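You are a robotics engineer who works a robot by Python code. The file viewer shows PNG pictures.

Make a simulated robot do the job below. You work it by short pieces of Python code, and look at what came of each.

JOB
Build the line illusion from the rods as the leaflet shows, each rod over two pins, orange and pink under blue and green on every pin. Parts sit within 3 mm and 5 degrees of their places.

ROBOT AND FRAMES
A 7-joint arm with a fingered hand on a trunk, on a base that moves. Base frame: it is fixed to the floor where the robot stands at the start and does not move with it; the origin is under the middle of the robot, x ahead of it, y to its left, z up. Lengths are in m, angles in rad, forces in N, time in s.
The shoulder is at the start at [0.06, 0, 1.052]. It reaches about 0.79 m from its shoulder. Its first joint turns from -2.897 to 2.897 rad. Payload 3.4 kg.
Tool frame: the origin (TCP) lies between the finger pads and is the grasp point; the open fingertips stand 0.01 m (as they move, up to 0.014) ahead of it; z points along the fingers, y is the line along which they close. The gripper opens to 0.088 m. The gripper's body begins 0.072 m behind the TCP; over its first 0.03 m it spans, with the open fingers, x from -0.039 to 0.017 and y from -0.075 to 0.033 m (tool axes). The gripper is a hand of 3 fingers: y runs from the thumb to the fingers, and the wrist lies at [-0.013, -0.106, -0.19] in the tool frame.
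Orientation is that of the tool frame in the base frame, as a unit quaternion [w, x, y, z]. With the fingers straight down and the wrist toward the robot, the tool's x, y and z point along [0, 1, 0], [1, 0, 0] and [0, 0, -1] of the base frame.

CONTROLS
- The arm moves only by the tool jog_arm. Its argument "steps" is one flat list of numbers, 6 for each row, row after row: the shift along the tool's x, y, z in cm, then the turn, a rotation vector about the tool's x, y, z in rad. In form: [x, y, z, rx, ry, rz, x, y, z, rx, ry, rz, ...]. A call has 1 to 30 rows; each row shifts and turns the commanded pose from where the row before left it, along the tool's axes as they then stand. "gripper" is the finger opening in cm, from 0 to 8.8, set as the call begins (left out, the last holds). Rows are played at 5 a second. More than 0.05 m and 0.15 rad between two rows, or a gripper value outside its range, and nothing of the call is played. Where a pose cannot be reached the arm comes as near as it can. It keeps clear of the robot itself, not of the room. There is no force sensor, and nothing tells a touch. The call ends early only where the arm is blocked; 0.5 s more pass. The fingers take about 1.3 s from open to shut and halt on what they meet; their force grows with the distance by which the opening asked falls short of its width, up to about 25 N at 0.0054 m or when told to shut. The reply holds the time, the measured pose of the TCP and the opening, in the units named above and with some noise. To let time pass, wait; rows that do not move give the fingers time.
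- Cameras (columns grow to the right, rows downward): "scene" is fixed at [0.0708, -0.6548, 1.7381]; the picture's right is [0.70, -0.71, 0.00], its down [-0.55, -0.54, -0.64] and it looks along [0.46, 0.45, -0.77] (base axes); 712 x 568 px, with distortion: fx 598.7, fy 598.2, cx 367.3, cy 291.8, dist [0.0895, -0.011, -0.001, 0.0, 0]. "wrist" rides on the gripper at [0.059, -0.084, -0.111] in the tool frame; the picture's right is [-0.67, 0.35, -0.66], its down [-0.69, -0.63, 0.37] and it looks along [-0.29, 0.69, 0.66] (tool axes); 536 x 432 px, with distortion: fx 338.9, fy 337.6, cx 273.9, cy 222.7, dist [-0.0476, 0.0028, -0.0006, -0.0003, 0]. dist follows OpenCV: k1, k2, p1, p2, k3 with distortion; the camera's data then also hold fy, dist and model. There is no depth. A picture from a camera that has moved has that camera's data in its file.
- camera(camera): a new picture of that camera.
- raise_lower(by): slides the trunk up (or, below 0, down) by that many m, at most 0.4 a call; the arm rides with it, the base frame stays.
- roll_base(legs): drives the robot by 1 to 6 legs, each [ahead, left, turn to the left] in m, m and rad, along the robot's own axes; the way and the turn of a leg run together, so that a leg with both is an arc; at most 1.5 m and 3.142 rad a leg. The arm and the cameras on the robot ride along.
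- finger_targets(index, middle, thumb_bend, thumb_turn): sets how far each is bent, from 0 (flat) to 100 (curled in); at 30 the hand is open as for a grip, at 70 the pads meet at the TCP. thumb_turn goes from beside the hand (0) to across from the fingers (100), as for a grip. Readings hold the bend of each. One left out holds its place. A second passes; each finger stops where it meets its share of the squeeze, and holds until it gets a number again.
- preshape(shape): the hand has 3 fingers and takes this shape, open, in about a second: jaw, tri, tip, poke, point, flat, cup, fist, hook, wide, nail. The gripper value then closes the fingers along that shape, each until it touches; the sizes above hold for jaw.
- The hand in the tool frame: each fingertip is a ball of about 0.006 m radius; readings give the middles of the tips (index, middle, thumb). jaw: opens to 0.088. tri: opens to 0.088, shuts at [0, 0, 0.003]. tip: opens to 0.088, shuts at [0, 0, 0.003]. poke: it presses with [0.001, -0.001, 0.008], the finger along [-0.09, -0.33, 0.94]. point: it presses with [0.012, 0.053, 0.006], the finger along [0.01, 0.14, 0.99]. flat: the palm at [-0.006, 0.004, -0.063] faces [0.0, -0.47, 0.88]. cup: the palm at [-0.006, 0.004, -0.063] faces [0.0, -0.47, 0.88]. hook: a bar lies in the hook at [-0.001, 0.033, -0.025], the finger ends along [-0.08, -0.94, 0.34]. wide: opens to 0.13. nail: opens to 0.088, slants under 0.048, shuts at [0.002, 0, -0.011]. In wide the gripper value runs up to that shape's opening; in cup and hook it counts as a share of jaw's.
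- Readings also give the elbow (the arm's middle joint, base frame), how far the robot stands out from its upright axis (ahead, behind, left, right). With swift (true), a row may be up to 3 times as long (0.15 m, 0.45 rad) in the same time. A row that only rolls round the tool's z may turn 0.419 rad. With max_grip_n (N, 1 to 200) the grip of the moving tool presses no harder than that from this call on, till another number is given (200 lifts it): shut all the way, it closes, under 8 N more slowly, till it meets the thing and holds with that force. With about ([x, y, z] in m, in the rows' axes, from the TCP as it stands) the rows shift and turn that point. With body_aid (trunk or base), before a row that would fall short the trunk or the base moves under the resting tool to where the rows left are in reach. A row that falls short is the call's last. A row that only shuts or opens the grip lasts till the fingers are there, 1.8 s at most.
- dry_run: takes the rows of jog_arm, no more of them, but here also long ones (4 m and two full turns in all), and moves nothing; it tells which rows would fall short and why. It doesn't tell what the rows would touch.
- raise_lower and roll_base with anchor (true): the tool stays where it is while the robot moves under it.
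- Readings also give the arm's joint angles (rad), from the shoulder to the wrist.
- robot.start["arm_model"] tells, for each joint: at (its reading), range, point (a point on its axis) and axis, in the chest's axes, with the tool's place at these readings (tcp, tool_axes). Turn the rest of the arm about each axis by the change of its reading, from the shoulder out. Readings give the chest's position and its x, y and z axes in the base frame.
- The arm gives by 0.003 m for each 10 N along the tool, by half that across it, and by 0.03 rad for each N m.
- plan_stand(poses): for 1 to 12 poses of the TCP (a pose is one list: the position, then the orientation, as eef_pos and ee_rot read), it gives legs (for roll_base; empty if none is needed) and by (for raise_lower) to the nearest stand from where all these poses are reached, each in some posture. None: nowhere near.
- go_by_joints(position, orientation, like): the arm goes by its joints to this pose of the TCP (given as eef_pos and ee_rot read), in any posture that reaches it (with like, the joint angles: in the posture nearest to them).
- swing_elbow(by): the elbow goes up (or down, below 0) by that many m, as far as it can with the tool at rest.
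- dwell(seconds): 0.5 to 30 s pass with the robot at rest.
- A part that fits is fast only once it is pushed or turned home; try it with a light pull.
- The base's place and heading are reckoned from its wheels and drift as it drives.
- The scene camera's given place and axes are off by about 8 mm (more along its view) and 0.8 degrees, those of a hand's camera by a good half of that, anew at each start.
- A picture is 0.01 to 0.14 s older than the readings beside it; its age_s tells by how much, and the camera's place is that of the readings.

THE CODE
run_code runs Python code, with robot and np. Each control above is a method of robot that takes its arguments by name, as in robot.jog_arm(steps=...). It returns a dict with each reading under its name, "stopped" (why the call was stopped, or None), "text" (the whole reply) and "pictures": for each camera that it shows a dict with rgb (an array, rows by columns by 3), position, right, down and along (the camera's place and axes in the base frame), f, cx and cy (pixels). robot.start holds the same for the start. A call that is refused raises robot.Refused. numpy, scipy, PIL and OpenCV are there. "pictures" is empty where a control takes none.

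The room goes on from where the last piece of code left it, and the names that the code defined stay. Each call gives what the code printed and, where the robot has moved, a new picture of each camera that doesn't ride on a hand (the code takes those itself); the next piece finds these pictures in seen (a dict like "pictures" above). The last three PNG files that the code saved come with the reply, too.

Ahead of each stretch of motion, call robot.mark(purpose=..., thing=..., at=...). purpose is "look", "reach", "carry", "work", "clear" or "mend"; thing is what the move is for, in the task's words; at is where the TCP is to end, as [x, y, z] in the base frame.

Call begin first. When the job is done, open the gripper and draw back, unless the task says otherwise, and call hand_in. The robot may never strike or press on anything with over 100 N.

Request:
begin()

```text
The code runs in /workdir/runs/start0.
clock: 0.0
eef_pos: [0.1393, -0.3334, 1.1333]
ee_rot: [0.001, 0.707, 0.707, 0.001]
finger_gap: 0.0875
shape: jaw
bend: [30.0, 30.0, 30.0, 97.0]
fingertips: [[0.0047, 0.0492, 0.0014], [-0.0082, 0.0497, 0.0027], [0.0, -0.0494, 0.0009]]
joint angles: [1.632, 0.005, -0.016, 1.641, 0.644, 1.557, -1.676]
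elbow: [0.0574, -0.0343, 1.3096]
trunk travel left (down, up): [-0.525, 0.065]
robot x, y, heading: [-0.0004, 0.0002, -0.002]
stands out: [0.245, 0.245, 0.24, 0.385]
chest position: [-0.0008, 0.0005, 1.052]
chest axes: [[1.0, 0.0, 0.0009], [0.0, 1.0, -0.0001], [-0.0009, 0.0001, 1.0]]
at 0 s; pictures: scene
```

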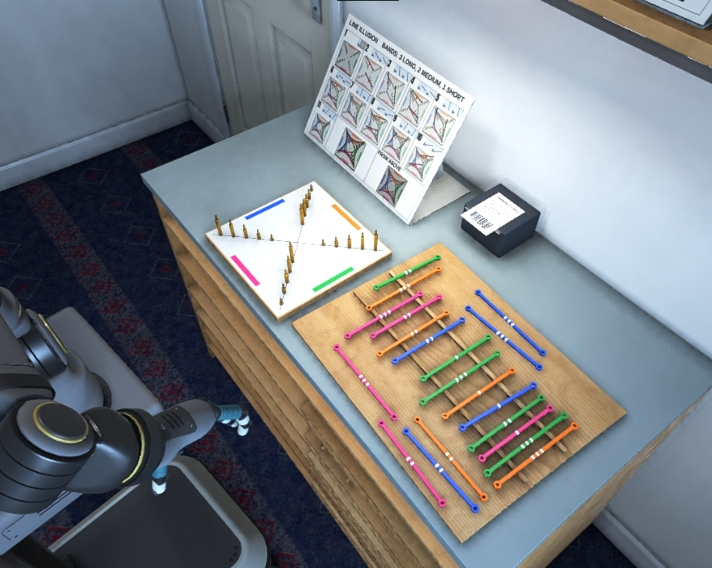

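```python
import cv2, json
from PIL import Image
print(robot.start.keys())
print(robot.start['arm_model'])
print(robot.start['text'])
s=robot.camera(camera='scene')
p=s['pictures']['scene']
print({k:v for k,v in p.items() if k!='rgb'})
w=robot.camera(camera='wrist')['pictures']['wrist']
print({k:v for k,v in w.items() if k!='rgb'})
Image.fromarray(w['rgb']).save('w0.png')
im=p['rgb']
Image.fromarray(im[0:240,290:490]).resize((1000,1200),Image.LANCZOS).save('leaf.png')
Image.fromarray(im[170:560,190:640]).resize((1350,1170),Image.LANCZOS).save('tab.png')
```

```text
dict_keys(['stopped', 'text', 'clock', 'eef_pos', 'ee_rot', 'finger_gap', 'shape', 'bend', 'fingertips', 'joint angles', 'elbow', 'trunk travel left (down, up)', 'robot x, y, heading', 'stands out', 'chest position', 'chest axes', 'pictures', 'arm_model'])
{'at': [1.63136, 0.00471, -0.01571, 1.64043, 0.64385, 1.55718, -1.67639], 'range': [[-2.86234, 2.86234], [-1.46608, 2.05949], [-2.56563, 2.56563], [0.03491, 2.56563], [-2.86234, 2.86234], [-2.00713, 2.00713], [-3.00197, 3.00197]], 'point': [[0.0608, -0.0001, -0.1532], [0.061, -0.0001, 0.0003], [0.061, -0.0004, 0.0784], [0.0585, -0.0355, 0.2605], [0.0508, -0.1368, 0.2873], [0.0348, -0.3469, 0.2716], [0.0768, -0.3469, 0.2157]], 'axis': [[-0.0009, 0.0001, -1.0], [0.9982, -0.0605, -0.0009], [0.0006, -0.0048, 1.0], [0.9971, -0.0761, -0.001], [-0.076, -0.9943, -0.0742], [0.7947, -0.1053, 0.5978], [0.6011, 0.0, -0.7992]], 'slides': [False, False, False, False, False, False, False], 'tcp': [0.1405, -0.3342, 0.0817], 'tool_axes': [[0.0, 1.0, 0.0], [1.0, 0.0, -0.0009], [-0.0009, 0.0, -1.0]]}
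clock: 0.0
eef_pos: [0.1393, -0.3334, 1.1333]
ee_rot: [0.001, 0.707, 0.707, 0.001]
finger_gap: 0.0875
shape: jaw
bend: [30.0, 30.0, 30.0, 97.0]
fingertips: [[0.0047, 0.0492, 0.0014], [-0.0082, 0.0497, 0.0027], [0.0, -0.0494, 0.0009]]
joint angles: [1.632, 0.005, -0.016, 1.641, 0.644, 1.557, -1.676]
elbow: [0.0574, -0.0343, 1.3096]
trunk travel left (down, up): [-0.525, 0.065]
robot x, y, heading: [-0.0004, 0.0002, -0.002]
stands out: [0.245, 0.245, 0.24, 0.385]
chest position: [-0.0008, 0.0005, 1.052]
chest axes: [[1.0, 0.0, 0.0009], [0.0, 1.0, -0.0001], [-0.0009, 0.0001, 1.0]]
{'position': array([ 0.0708, -0.6548,  1.7381]), 'right': array([ 0.7037, -0.7105,  0.    ]), 'down': array([-0.5456, -0.5404, -0.6405]), 'along': array([ 0.4551,  0.4507, -0.7679]), 'f': 598.7, 'cx': 367.3, 'cy': 291.8, 'fy': 598.2, 'dist': array([ 0.0895, -0.011 , -0.001 ,  0.    ,  0.    ]), 'model': 'radial', 'age_s': 0.043}
{'position': array([ 0.0509, -0.276 ,  1.2435]), 'right': array([ 0.3486, -0.67  ,  0.6554]), 'down': array([-0.6294, -0.6855, -0.3659]), 'along': array([ 0.6945, -0.2849, -0.6607]), 'f': 338.9, 'cx': 273.9, 'cy': 222.7, 'fy': 337.6, 'dist': array([-0.0476,  0.0028, -0.0006, -0.0003,  0.    ]), 'model': 'radial', 'age_s': 0.044}
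at 0 s; pictures: w0.png, leaf.png, tab.png
```

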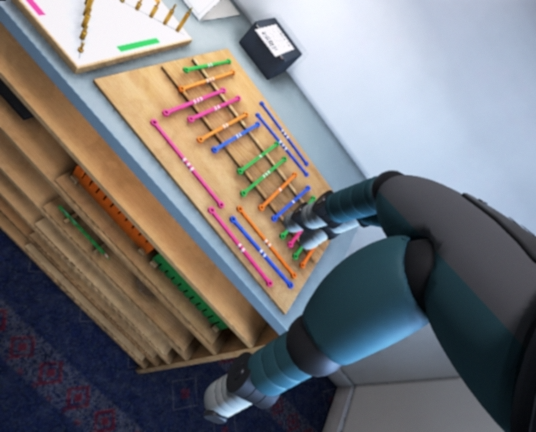

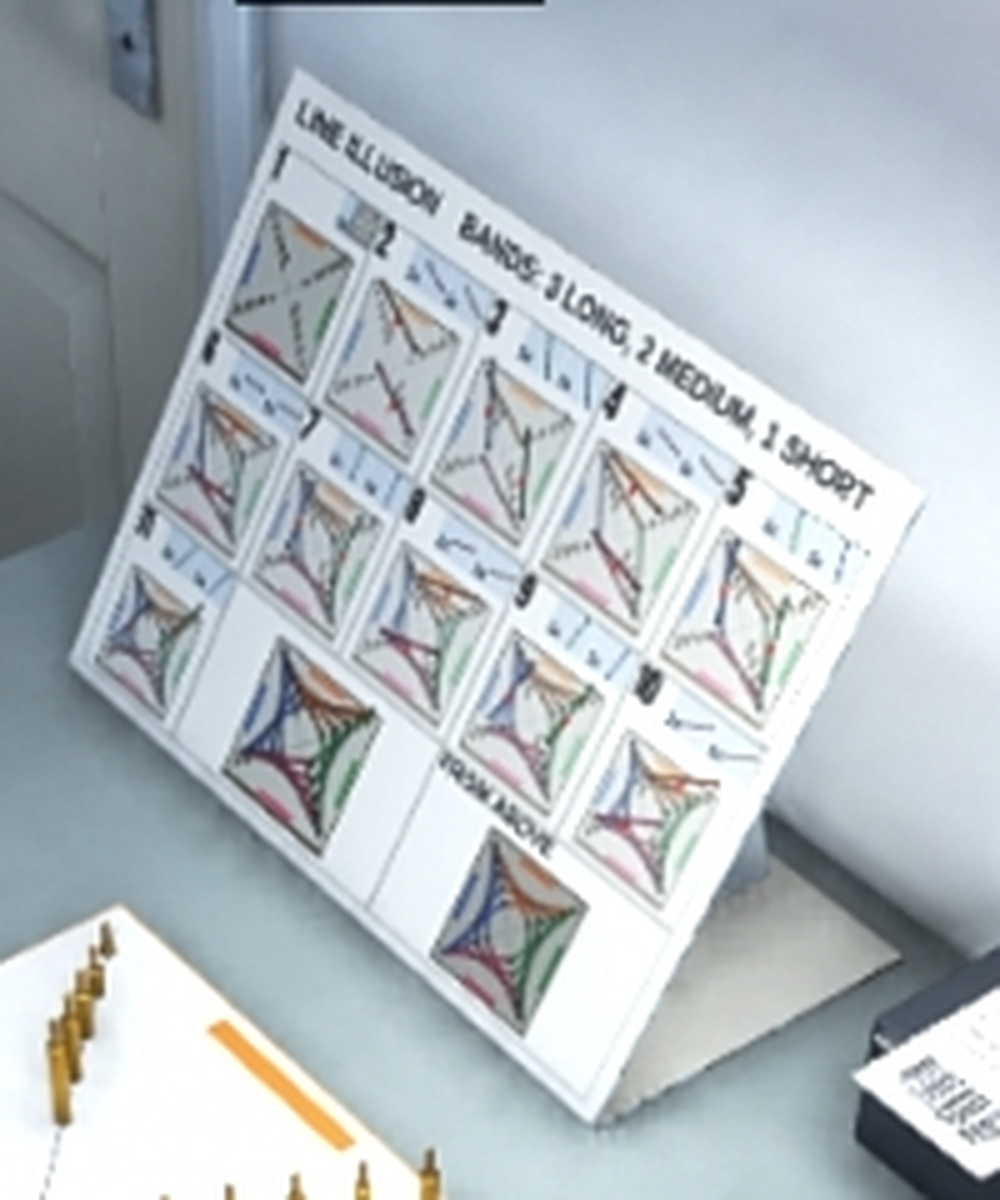

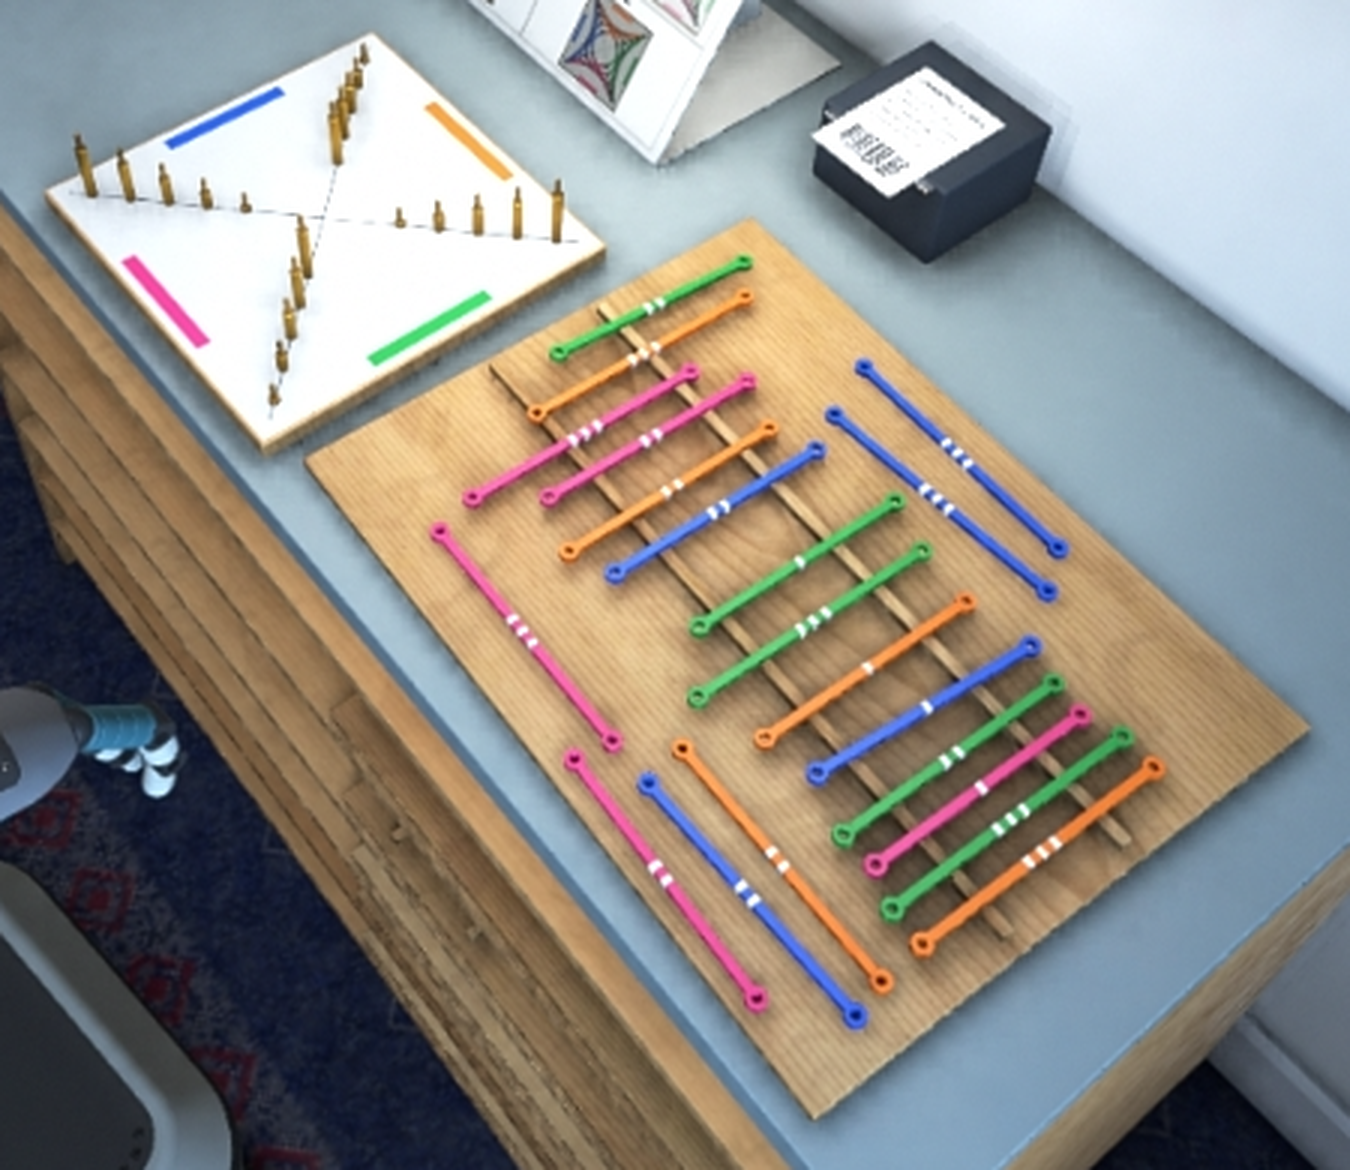

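```python
def avg(cam,n=12):
    ps=[robot.camera(camera=cam)['pictures'][cam] for i in range(n)]
    p=dict(ps[-1]); p['rgb']=np.mean([q['rgb'].astype(np.float32) for q in ps],0)
    for k in ('position','right','down','along'):
        p[k]=np.mean([q[k] for q in ps],0)
    return p
S0=avg('scene',16); W0=avg('wrist',8)
def crop(p,x0,y0,x1,y1,s,name=None,grid=0):
    im=p['rgb'] if isinstance(p,dict) else p
    im=np.clip(im,0,255).astype(np.float32)
    M=np.array([[s,0,-(x0-0.5)*s-0.5],[0,s,-(y0-0.5)*s-0.5]],float)
    o=cv2.warpAffine(im,M,(int((x1-x0)*s),int((y1-y0)*s)),flags=cv2.INTER_CUBIC)
    o=np.ascontiguousarray(np.clip(o,0,255).astype(np.uint8))
    if grid:
        for x in range((x0//grid+1)*grid,x1,grid):
            u=int((x-x0+0.5)*s-0.5); cv2.line(o,(u,0),(u,10),(255,0,0),1); cv2.putText(o,str(x),(u+2,22),0,0.4,(255,0,0),1)
        for y in range((y0//grid+1)*grid,y1,grid):
            v=int((y-y0+0.5)*s-0.5); cv2.line(o,(0,v),(10,v),(255,0,0),1); cv2.putText(o,str(y),(12,v+4),0,0.4,(255,0,0),1)
    if name: Image.fromarray(o).save(name)
    return o
crop(S0,195,170,405,330,6,'board.png',10)
# rectify leaflet
src=np.float32([[349.3,13.6],[475,97.5],[408.5,224.5],[303.7,132.5]])
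dst=np.float32([[0,0],[1400,0],[1400,1000],[0,1000]])
H=cv2.getPerspectiveTransform(src,dst)
o=cv2.warpPerspective(S0['rgb'],H,(1400,1000),flags=cv2.INTER_LANCZOS4)
Image.fromarray(np.clip(o,0,255).astype(np.uint8)).save('leaf.png')
crop(W0,0,0,400,340,3.5,'w0.png',20)
print(robot.camera(camera='scene')['text'])
```

```text
taken
at 0 s; pictures: board.png, leaf.png, w0.png
```

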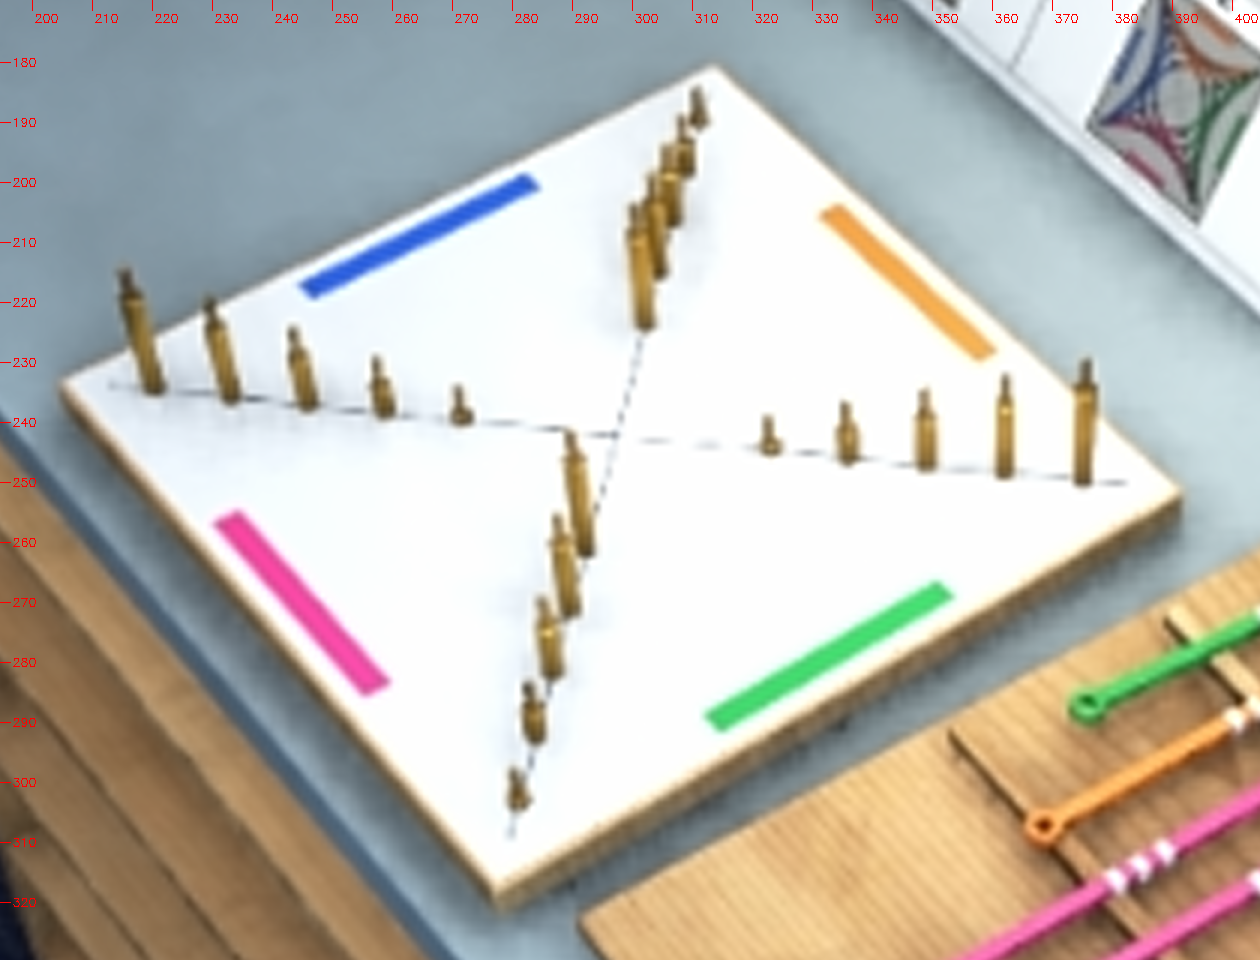

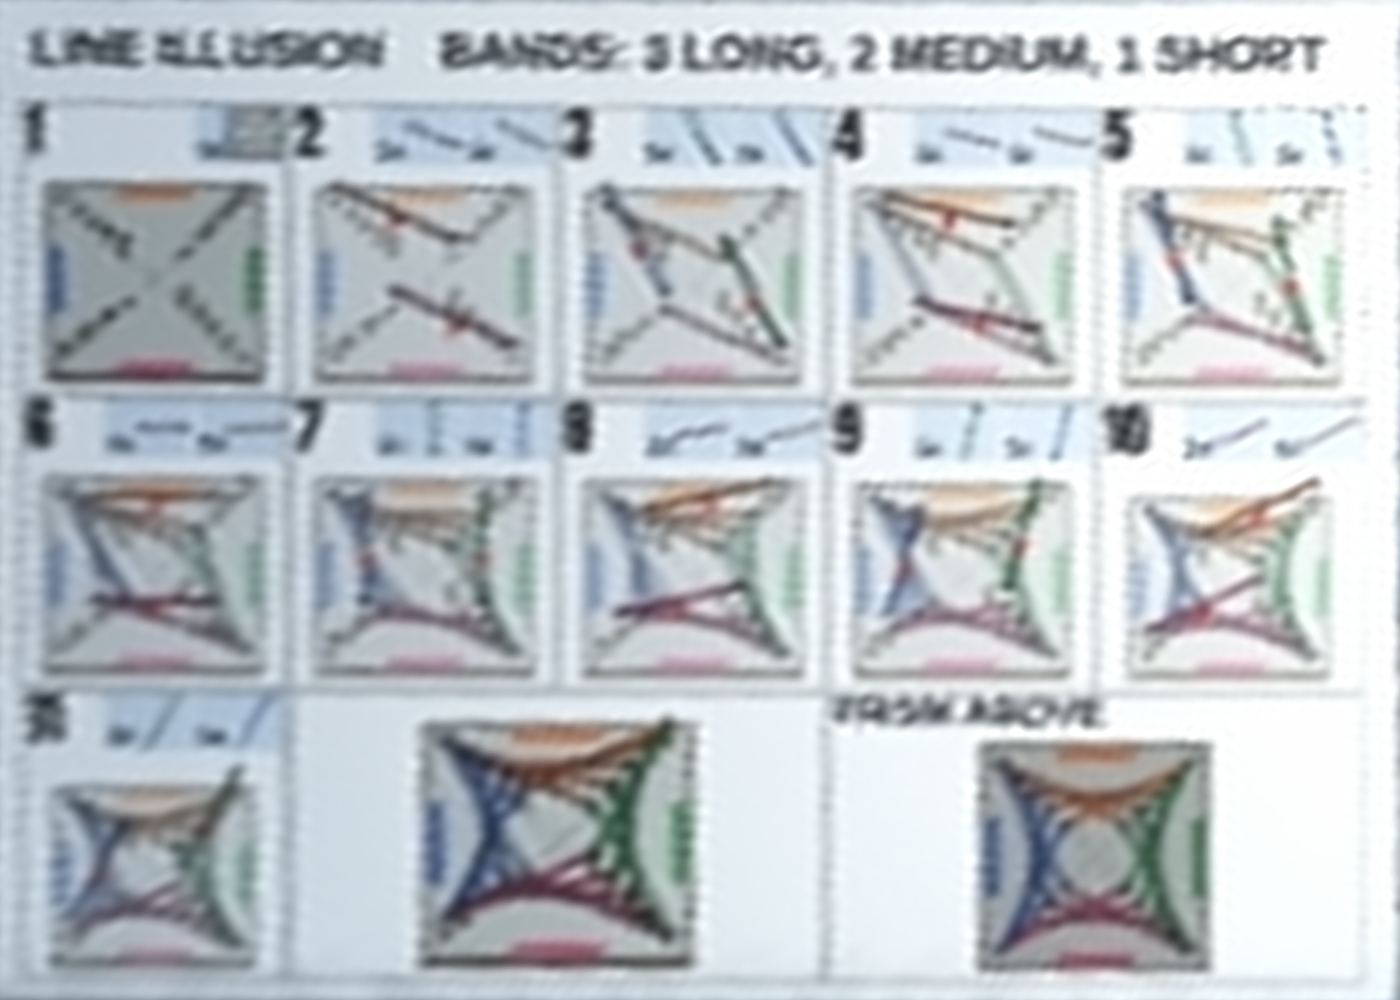

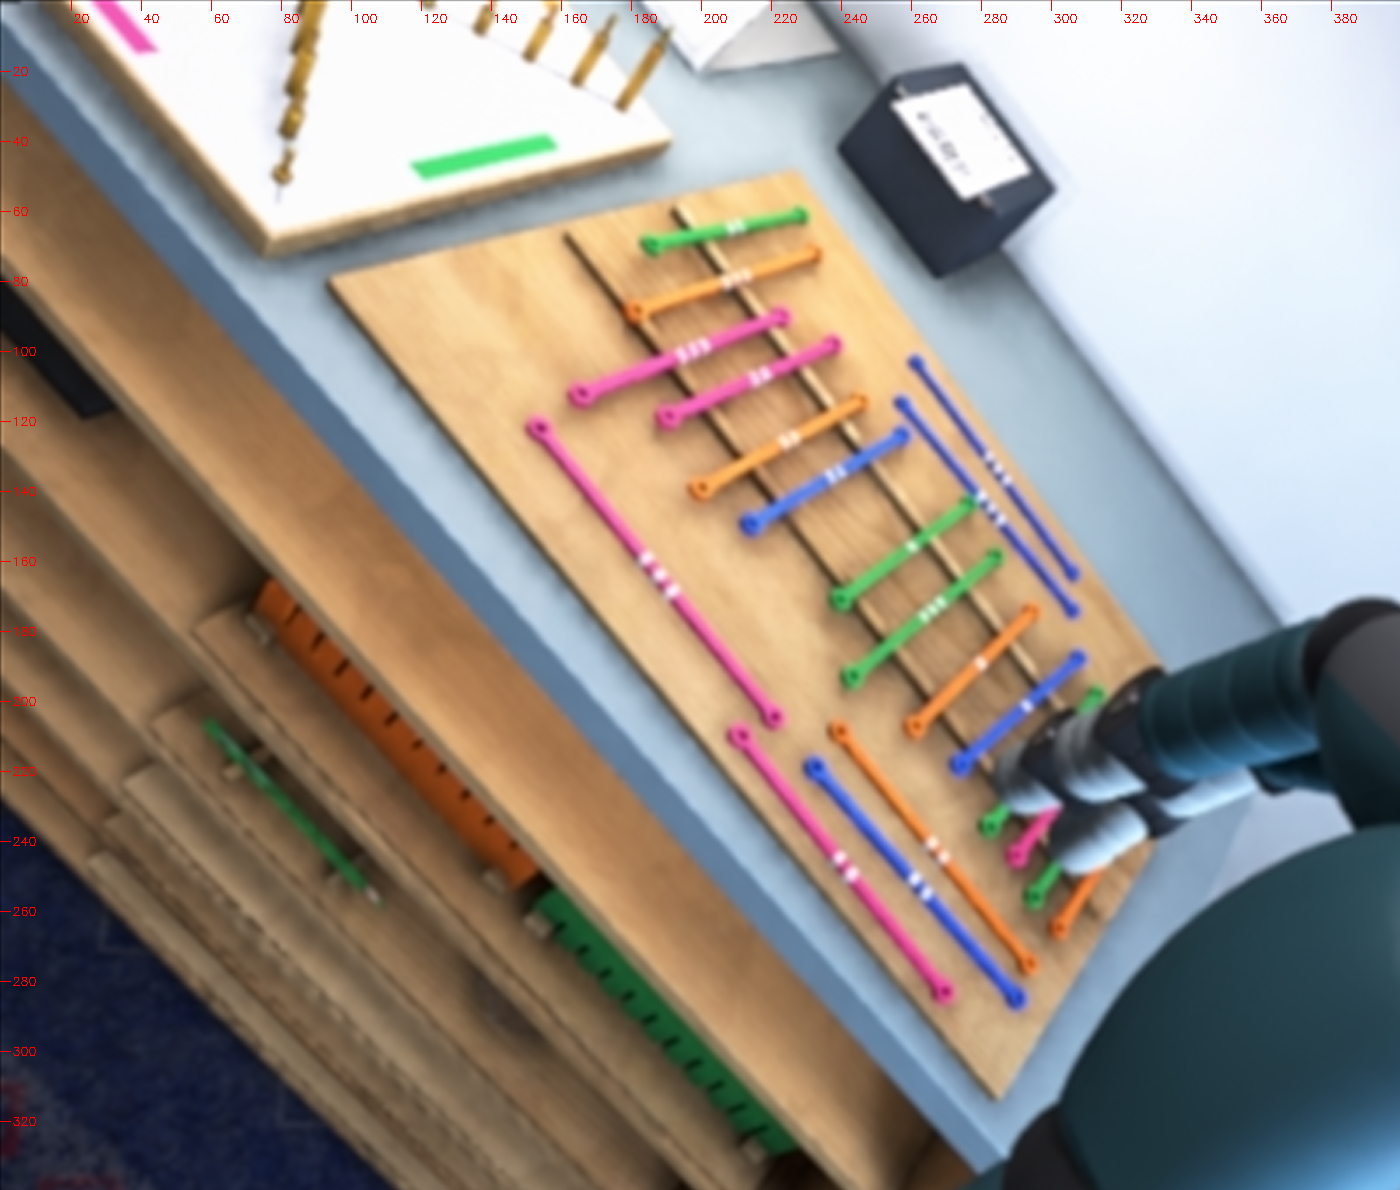

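```python
from scipy.spatial.transform import Rotation as Rot
from scipy.optimize import least_squares
np.set_printoptions(precision=4,suppress=True,linewidth=160)
def KD(p): return np.array([[p['f'],0,p['cx']],[0,p['fy'],p['cy']],[0,0,1.]]),np.array(p['dist'],float)
def Rc(p):
    R=np.array([p['right'],p['down'],p['along']]).T
    u,s,vt=np.linalg.svd(R); return u@vt
def ray(p,uv):
    K,D=KD(p); uv=np.atleast_2d(np.array(uv,float))
    n=cv2.undistortPointsIter(uv.reshape(-1,1,2),K,D,None,None,(3,50,1e-9)).reshape(-1,2) if hasattr(cv2,'undistortPointsIter') else cv2.undistortPoints(uv.reshape(-1,1,2),K,D).reshape(-1,2)
    d=np.c_[n,np.ones(len(n))]@Rc(p).T
    return d/np.linalg.norm(d,axis=1)[:,None]
def proj(p,X):
    X=np.atleast_2d(np.array(X,float)); c=(X-p['position'])@Rc(p)
    x=c[:,0]/c[:,2]; y=c[:,1]/c[:,2]; k1,k2,p1,p2,k3=p['dist']; r2=x*x+y*y; g=1+k1*r2+k2*r2*r2+k3*r2**3
    xd=x*g+2*p1*x*y+p2*(r2+2*x*x); yd=y*g+p1*(r2+2*y*y)+2*p2*x*y
    return np.c_[p['f']*xd+p['cx'],p['fy']*yd+p['cy']]
def onz(p,uv,z):
    d=ray(p,uv); t=(z-p['position'][2])/d[:,2]; return p['position']+d*t[:,None]
def tri(obs):
    A=np.zeros((3,3)); b=np.zeros(3)
    for p,uv in obs:
        d=ray(p,uv)[0]; M=np.eye(3)-np.outer(d,d); A+=M; b+=M@p['position']
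    X=np.linalg.solve(A,b)
    return X,[proj(p,X)[0]-uv for p,uv in obs]
def t2s(u,v): return ((u+0.5)/3-0.5+190,(v+0.5)/3-0.5+170)
def t2w(u,v): return ((u+0.5)/3.5-0.5,(v+0.5)/3.5-0.5)
rods0={ # name: scene ends , wrist ends
'G2a':((559,353),(744,262),(651,245),(800,215)),
'O3a':((537,412),(745,297),(634,312),(815,254)),
'P3a':((472,497),(691,371),(582,395),(782,318)),
'P2a':((549,496),(747,381),(668,417),(833,345)),
'O2a':((568,551),(769,428),(700,488),(861,402)),
'B2a':((615,573),(817,450),(750,524),(902,436)),
'G1':((700,626),(896,500),(840,599),(970,505)),
'G3a':((697,696),(922,550),(851,678),(995,558)),
'O1':((765,738),(966,601),(915,726),(1031,611)),
'B1':((817,773),(1031,646),(960,766),(1078,659)),
'G2b':((843,833),(1054,682),(990,824),(1095,694)),
'P1':((875,863),(1080,714),(1016,855),None),
'G3b':((892,908),(1122,735),(1034,896),None),
'O3b':((922,943),(1154,766),(1058,929),None),
'P3b':((439,530),(612,741),(539,428),(774,717)),
'P2b':((574,759),(757,998),(740,735),(944,991)),
'B2b':((647,782),(856,1016),(814,767),(1016,998)),
'O2b':((682,748),(882,980),(839,731),(1029,963)),
'B3a':((834,414),(1047,591),(902,403),(1072,610)),
'B3b':((863,367),(1058,548),(916,363),(1072,573)),
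}
for k,v in rods0.items():
    out=[]
    for i in (0,1):
        if v[2+i] is None: continue
        X,e=tri([(S0,t2s(*v[i])),(W0,t2w(*v[2+i]))]); out.append(X); print(k,i,X,np.round(e,1).ravel())
    if len(out)==2: print('   L',np.linalg.norm(out[0]-out[1]))
def b2s(u,v): return ((u+0.5)/6-0.5+195,(v+0.5)/6-0.5+170)
print(tri([(S0,b2s(498,885)),(W0,t2w(268,240))]))
print(tri([(S0,b2s(1183,490)),(W0,t2w(672,140))]))
print(tri([(S0,t2s(305,458)),(W0,t2w(328,280))]))
print(tri([(S0,t2s(817,1115)),(W0,t2w(998,1096))]))
print(tri([(S0,t2s(752,217)),(W0,t2w(797,170))]))
crop(S0,320,240,500,420,7,'a.png',10);crop(S0,370,360,600,530,6,'b.png',10)
```

```text
G2a 0 [ 0.6255 -0.1352  0.8239] [ 1.9  5.5 -0.6 -6.5]
G2a 1 [ 0.7851 -0.1612  0.8104] [ 1.9  5.2 -0.3 -5.5]
   L 0.1622501624731606
O3a 0 [ 0.5808 -0.1583  0.8203] [ 1.8  6.1 -0.5 -7.1]
O3a 1 [ 0.7532 -0.1879  0.8193] [ 1.9  5.5 -0.2 -5.7]
   L 0.17493474619665345
P3a 0 [ 0.5008 -0.1796  0.827 ] [ 1.4  6.2 -0.3 -7.3]
P3a 1 [ 0.6759 -0.2066  0.8215] [ 1.7  5.9 -0.2 -6.2]
   L 0.17724934326701952
P2a 0 [ 0.5353 -0.2121  0.8263] [ 1.3  6.  -0.1 -6.7]
P2a 1 [ 0.6951 -0.2378  0.8223] [ 1.6  5.6 -0.  -5.7]
   L 0.16191777472159954
O2a 0 [ 0.513  -0.249   0.8283] [ 0.9  6.   0.1 -6.4]
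O2a 1 [ 0.6734 -0.2737  0.8245] [ 1.4  5.8  0.1 -5.6]
   L 0.1623420374313268
B2a 0 [ 0.522  -0.2789  0.8272] [ 0.8  5.9  0.3 -6. ]
B2a 1 [ 0.6816 -0.3057  0.8241] [ 1.2  5.6  0.2 -5.2]
   L 0.16182357728103894
G1 0 [ 0.529  -0.3392  0.8295] [ 0.5  5.8  0.4 -5.4]
G1 1 [ 0.6832 -0.3653  0.8267] [ 1.   5.9  0.3 -5.1]
   L 0.15644030352417881
G3a 0 [ 0.4916 -0.3688  0.8313] [ 0.2  6.2  0.7 -5.8]
G3a 1 [ 0.6645 -0.3984  0.8268] [ 0.9  5.9  0.4 -4.9]
   L 0.1754925028175952
O1 0 [ 0.4987 -0.4121  0.8321] [ 0.   5.8  0.7 -5. ]
O1 1 [ 0.6537 -0.4375  0.827 ] [ 0.7  5.6  0.5 -4.5]
   L 0.15718613600124232
B1 0 [ 0.5022 -0.4456  0.8322] [-0.1  6.   0.7 -5. ]
B1 1 [ 0.6543 -0.4815  0.8284] [ 0.5  5.6  0.5 -4.2]
   L 0.1563169448799414
G2b 0 [ 0.4844 -0.4767  0.834 ] [-0.2  5.5  0.7 -4.5]
G2b 1 [ 0.6439 -0.5039  0.8276] [ 0.5  5.8  0.5 -4.3]
   L 0.16198795878299282
P1 0 [ 0.4826 -0.499   0.8338] [-0.3  5.9  0.8 -4.7]
G3b 0 [ 0.4696 -0.5196  0.834 ] [-0.4  5.7  0.7 -4.4]
O3b 0 [ 0.4652 -0.5415  0.834 ] [-0.5  6.   0.8 -4.6]
P3b 0 [ 0.4724 -0.1791  0.8196] [ 1.2  6.3 -0.2 -7.5]
P3b 1 [ 0.4397 -0.3513  0.8258] [-0.1  6.   0.7 -5.7]
   L 0.17539735179780414
P2b 0 [ 0.4165 -0.3439  0.8262] [-0.3  6.   0.8 -5.9]
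P2b 1 [ 0.3863 -0.4987  0.8283] [-1.   5.8  1.  -4.9]
   L 0.15777290924832713
B2b 0 [ 0.4347 -0.3817  0.826 ] [-0.3  6.1  0.9 -5.7]
B2b 1 [ 0.4154 -0.5389  0.8268] [-0.8  5.6  0.8 -4.4]
   L 0.1583365545178122
O2b 0 [ 0.4642 -0.3817  0.8253] [-0.1  6.   0.7 -5.5]
O2b 1 [ 0.4387 -0.5374  0.8273] [-0.7  5.7  0.8 -4.4]
   L 0.15783765615884682
B3a 0 [ 0.7174 -0.2923  0.8167] [ 1.3  5.5  0.1 -5.1]
B3a 1 [ 0.6978 -0.4652  0.8205] [ 0.7  5.4  0.4 -4.1]
   L 0.1740035054554106
B3b 0 [ 0.7627 -0.2809  0.816 ] [ 1.5  5.3  0.1 -5. ]
B3b 1 [ 0.7289 -0.4523  0.8197] [ 0.8  5.3  0.4 -4.1]
   L 0.1748064224136065
(array([ 0.4449, -0.0474,  0.8113]), [array([2.3247, 6.4902]), array([-1.9499, -9.5129])])
(array([ 0.7271, -0.0845,  0.8136]), [array([2.3582, 5.4993]), array([-0.811, -6.644])])
(array([ 0.4572, -0.0718,  0.8064]), [array([2.0009, 6.2739]), array([-1.4364, -8.7088])])
(array([ 0.3655, -0.5537,  0.8232]), [array([-1.2328,  5.7711]), array([ 0.9875, -4.6317])])
(array([ 0.8255, -0.135 ,  0.8073]), [array([2.0257, 5.0295]), array([-0.4021, -5.4436])])
at 0 s; pictures: a.png, b.png
```

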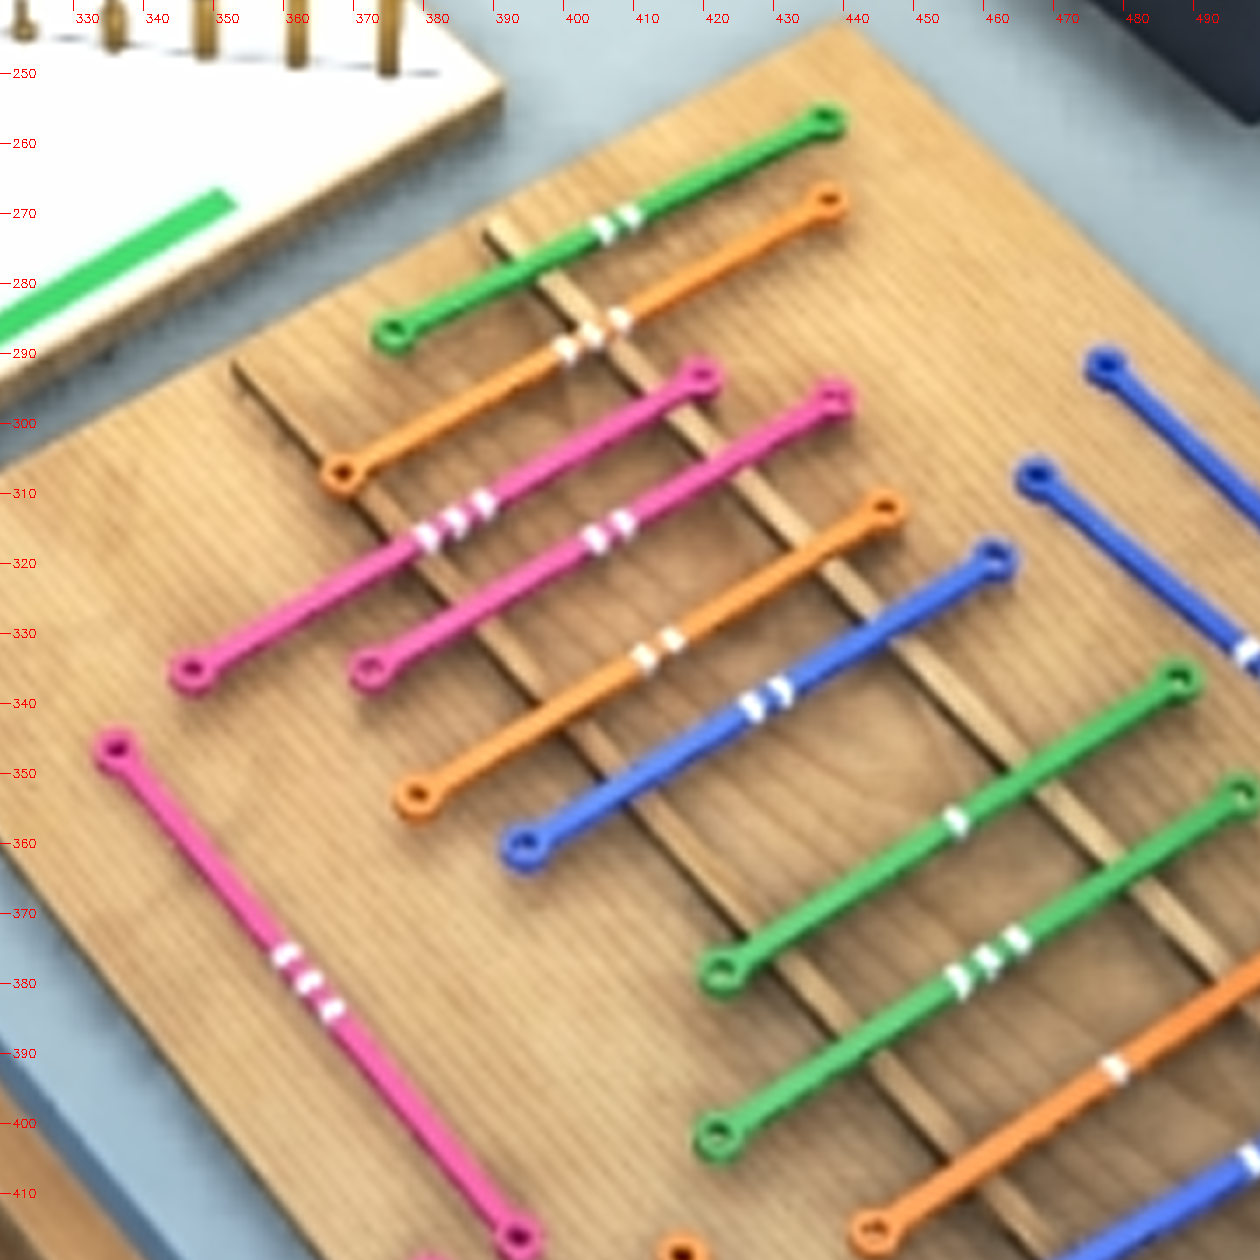

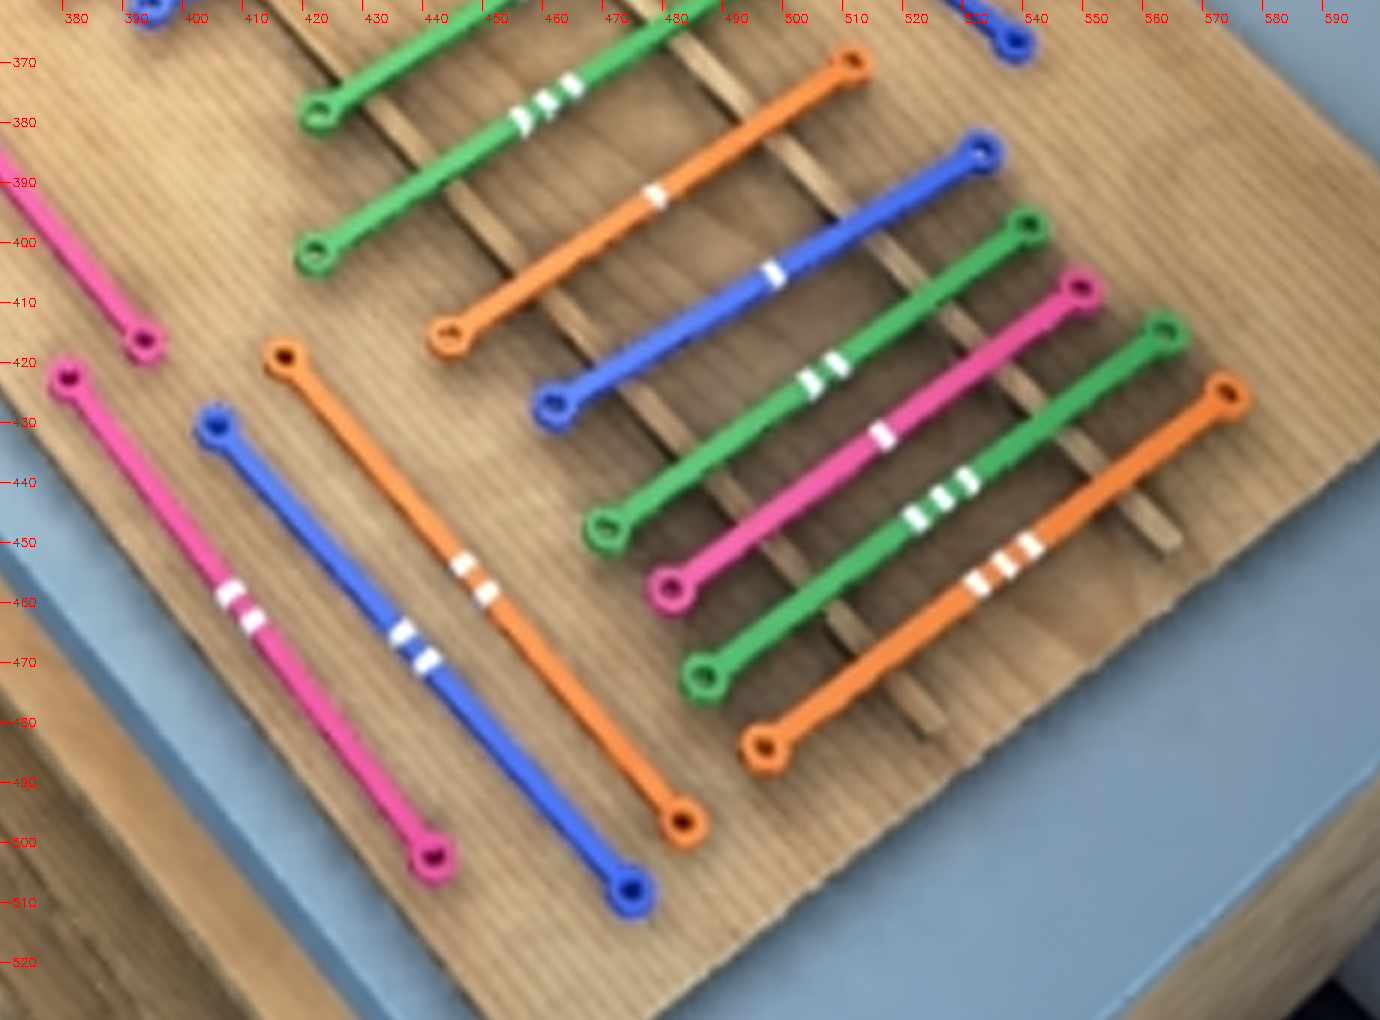

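```python
def adj(p,x):
    q=dict(p); R=Rot.from_rotvec(x[3:6]).as_matrix()@Rc(p)
    q['position']=p['position']+x[:3]; q['right'],q['down'],q['along']=R.T; return q
flat=['P3b','P2b','B2b','O2b','B3a','B3b']
obsl=[]
for k,v in rods0.items():
    for i in (0,1):
        if v[2+i] is not None: obsl.append((k,i,t2s(*v[i]),t2w(*v[2+i])))
def res(x):
    s=adj(S0,x[:6]); w=adj(W0,x[6:12]); r=[x[:3]/0.006,x[3:6]/0.009,x[6:9]/0.003,x[9:12]/0.005]
    for k,i,a,b in obsl:
        if k in('G2a','O3a'): continue
        z=x[12] if k in flat else x[13]
        X=onz(s,a,z); r.append((proj(w,X)[0]-b)/0.5)
    for k,v in rods0.items():
        if k in('G2a','O3a'): continue
        z=x[12] if k in flat else x[13]
        X=onz(s,[t2s(*v[0]),t2s(*v[1])],z); r.append([(np.linalg.norm(X[0]-X[1])-x[13+int(k[1])])/0.0007])
    return np.concatenate(r)
x0=np.r_[np.zeros(12),0.82,0.826,0.156,0.161,0.175]
o=least_squares(res,x0); print(o.x,o.cost,len(o.fun))
S1=adj(S0,o.x[:6]); W1=adj(W0,o.x[6:12]); zf,zr=o.x[12:14]
for k,v in rods0.items():
    z=zf if k in flat else zr
    X=onz(S1,[t2s(*v[0]),t2s(*v[1])],z); d=X[1]-X[0]; print(k,X.mean(0),round(np.degrees(np.arctan2(d[1],d[0])),1),round(np.linalg.norm(d),4))
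print(tri([(S1,b2s(498,885)),(W1,t2w(268,240))]))
print(tri([(S1,b2s(1183,490)),(W1,t2w(672,140))]))
print(tri([(S1,t2s(305,458)),(W1,t2w(328,280))]))
print(tri([(S1,t2s(817,1115)),(W1,t2w(998,1096))]))
zt=zf-0.008
print('table',onz(S1,[(141,174),(462,567),(711,362)],zt))
print('board',onz(S1,[b2s(498,885),b2s(1183,490),b2s(714,65),b2s(60,385),b2s(617,436)],zt+0.012))
print('leaflet',onz(S1,[(303.7,132.5),(408.5,224.5)],zt))
crop(S0,0,150,480,568,2.8,'a.png',20)
```

```text
[-0.0044 -0.0008 -0.001  -0.0171 -0.0021  0.0025  0.0011  0.0002  0.0002  0.0057 -0.0076  0.0004  0.8123  0.8201  0.1562  0.1612  0.175 ] 15.270588578524249 96
G2a [ 0.7012 -0.1566  0.8201] -12.2 0.1534
O3a [ 0.6664 -0.1798  0.8201] -9.8 0.1739
P3a [ 0.5908 -0.1979  0.8201] -9.3 0.1751
P2a [ 0.618  -0.2301  0.8201] -9.5 0.1602
O2a [ 0.5979 -0.266   0.8201] -8.9 0.1613
B2a [ 0.6065 -0.2978  0.8201] -9.6 0.161
G1 [ 0.6133 -0.3574  0.8201] -9.3 0.1568
G3a [ 0.5861 -0.389   0.8201] -9.8 0.1748
O1 [ 0.5845 -0.4312  0.8201] -9.4 0.1563
B1 [ 0.5876 -0.4704  0.8201] -13.4 0.1562
G2b [ 0.5736 -0.4978  0.8201] -9.6 0.1613
P1 [ 0.5697 -0.52    0.8201] -9.7 0.1557
G3b [ 0.5658 -0.5425  0.8201] -9.4 0.1748
O3b [ 0.5621 -0.5649  0.8201] -9.5 0.175
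P3b [ 0.4621 -0.2701  0.8123] -99.3 0.1757
P2b [ 0.4101 -0.4286  0.8123] -100.4 0.1609
B2b [ 0.4341 -0.4682  0.8123] -96.7 0.1622
O2b [ 0.4609 -0.4672  0.8123] -98.6 0.1611
B3a [ 0.7144 -0.3847  0.8123] -94.8 0.1748
B3b [ 0.7521 -0.3724  0.8123] -99.4 0.175
(array([ 0.4434, -0.0552,  0.8106]), [array([0.1357, 0.3214]), array([-0.13  , -0.4769])])
(array([ 0.7225, -0.0927,  0.8164]), [array([0.0329, 0.0699]), array([-0.0144, -0.0853])])
(array([ 0.457 , -0.0784,  0.8039]), [array([0.025 , 0.0663]), array([-0.0213, -0.093 ])])
(array([ 0.3749, -0.5644,  0.8063]), [array([-0.0412,  0.2027]), array([ 0.0304, -0.1613])])
table [[ 0.4897  0.4931  0.8043]
 [ 0.3483 -0.586   0.8043]
 [ 0.9415 -0.6784  0.8043]]
board [[ 0.4414 -0.0581  0.8163]
 [ 0.7226 -0.0925  0.8163]
 [ 0.7559  0.1894  0.8163]
 [ 0.4739  0.221   0.8163]
 [ 0.5984  0.0654  0.8163]]
leaflet [[ 0.87    0.3543  0.8043]
 [ 0.8164 -0.0556  0.8043]]
at 0 s; pictures: a.png
```

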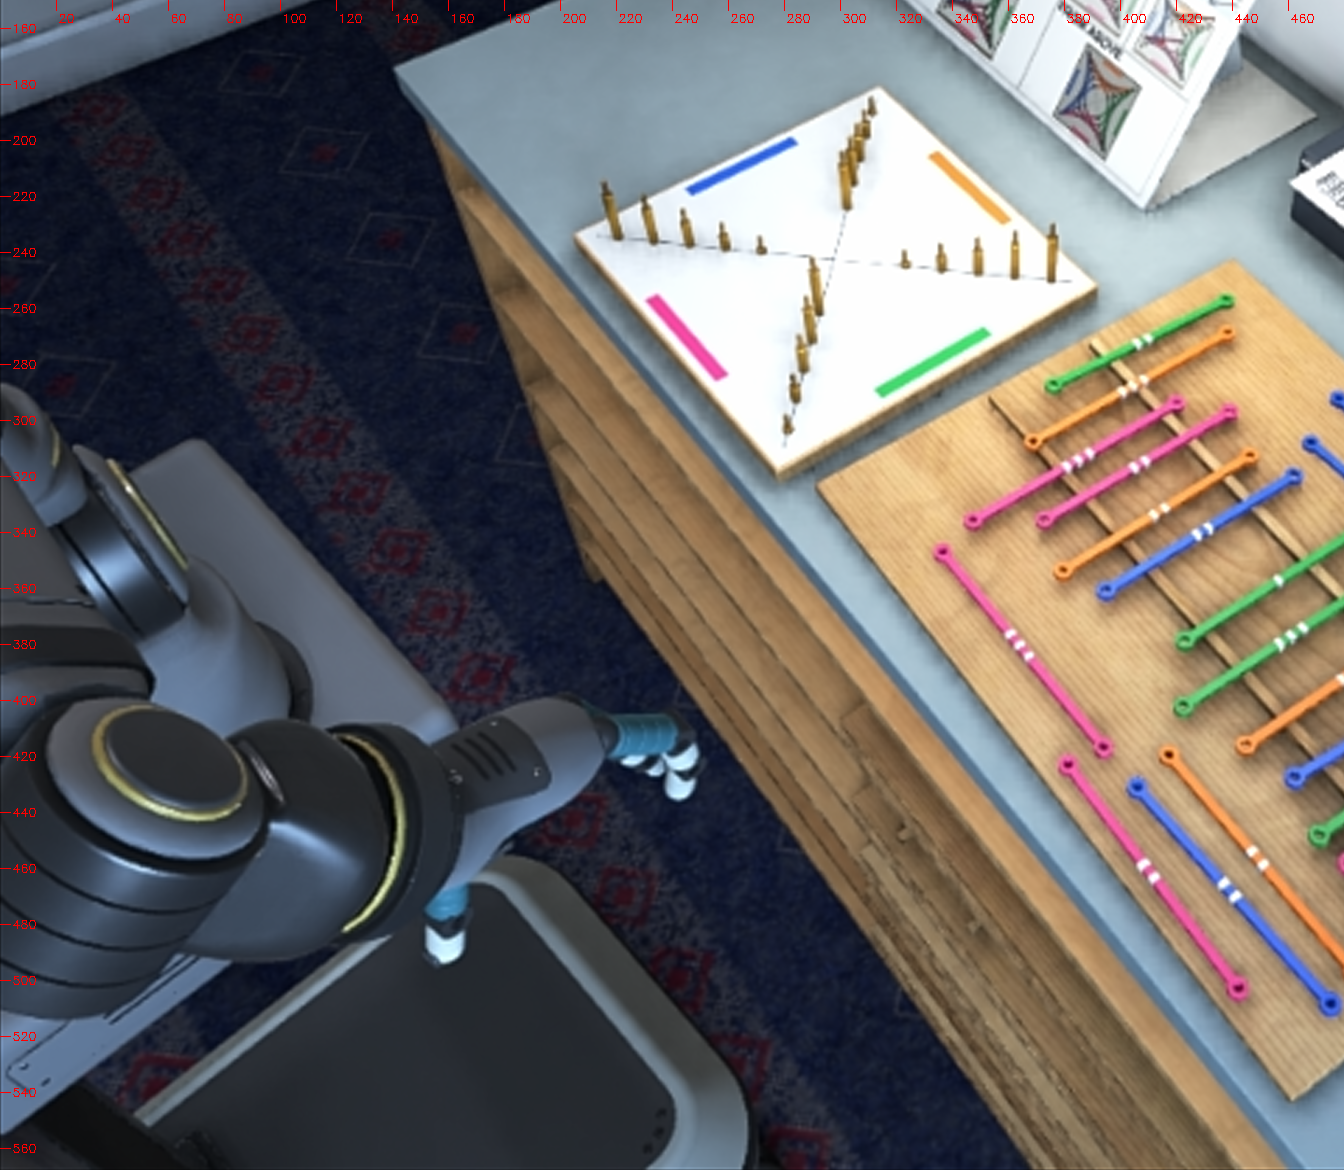

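```python
for z in (0,0.1,0.2,0.3,0.4,0.5,0.6):
    print(z,onz(S1,[(178,456),(255,515),(268,560),(50,550)],z)[:,:2].ravel(),'| base',onz(S1,[(70,307),(163,408),(5,535)],z)[:,:2].ravel())
print('cab foot',onz(S1,[(213,358),(207,340)],0))
im=S0['rgb'].copy(); im=255*(im/255)**0.6
o=crop(im,0,250,400,568,3.2)
def dr(o,P,x0,y0,s,c=(255,0,0),p=None):
    uv=proj(p or S1,P); uv=((uv-[x0,y0]+0.5)*s-0.5).round().astype(np.int32); cv2.polylines(o,[uv],False,c,1)
for z in (0.0,0.3):
    dr(o,[(0,0.24,z),(0.245,0.24,z),(0.245,-0.24,z),(-0.1,-0.24,z)],0,250,3.2)
Image.fromarray(o).save('a.png')
im=255*(W0['rgb']/255)**0.55
crop(im,0,0,536,432,2.4,'b.png')
```

```text
0 [ 0.2286  0.2767  0.2819 -0.0255  0.2335 -0.1443 -0.1525  0.2928] | base [ 0.2815  1.0214  0.2857  0.4464 -0.2154  0.4148]
0.1 [ 0.2192  0.223   0.2695 -0.0618  0.2239 -0.1737 -0.1399  0.2382] | base [ 0.2691  0.9249  0.2731  0.383  -0.1992  0.3531]
0.2 [ 0.2099  0.1694  0.2571 -0.0981  0.2143 -0.2032 -0.1273  0.1836] | base [ 0.2567  0.8283  0.2605  0.3196 -0.183   0.2915]
0.3 [ 0.2006  0.1157  0.2446 -0.1343  0.2046 -0.2326 -0.1147  0.129 ] | base [ 0.2444  0.7318  0.2478  0.2561 -0.1667  0.2299]
0.4 [ 0.1912  0.062   0.2322 -0.1706  0.195  -0.262  -0.1021  0.0744] | base [ 0.232   0.6353  0.2352  0.1927 -0.1505  0.1683]
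0.5 [ 0.1819  0.0084  0.2198 -0.2069  0.1854 -0.2915 -0.0895  0.0198] | base [ 0.2196  0.5387  0.2226  0.1292 -0.1343  0.1067]
0.6 [ 0.1725 -0.0453  0.2074 -0.2432  0.1758 -0.3209 -0.0769 -0.0348] | base [ 0.2072  0.4422  0.21    0.0658 -0.1181  0.0451]
cab foot [[ 0.5075  0.4905 -0.    ]
 [ 0.5368  0.5659  0.    ]]
at 0 s; pictures: a.png, b.png
```

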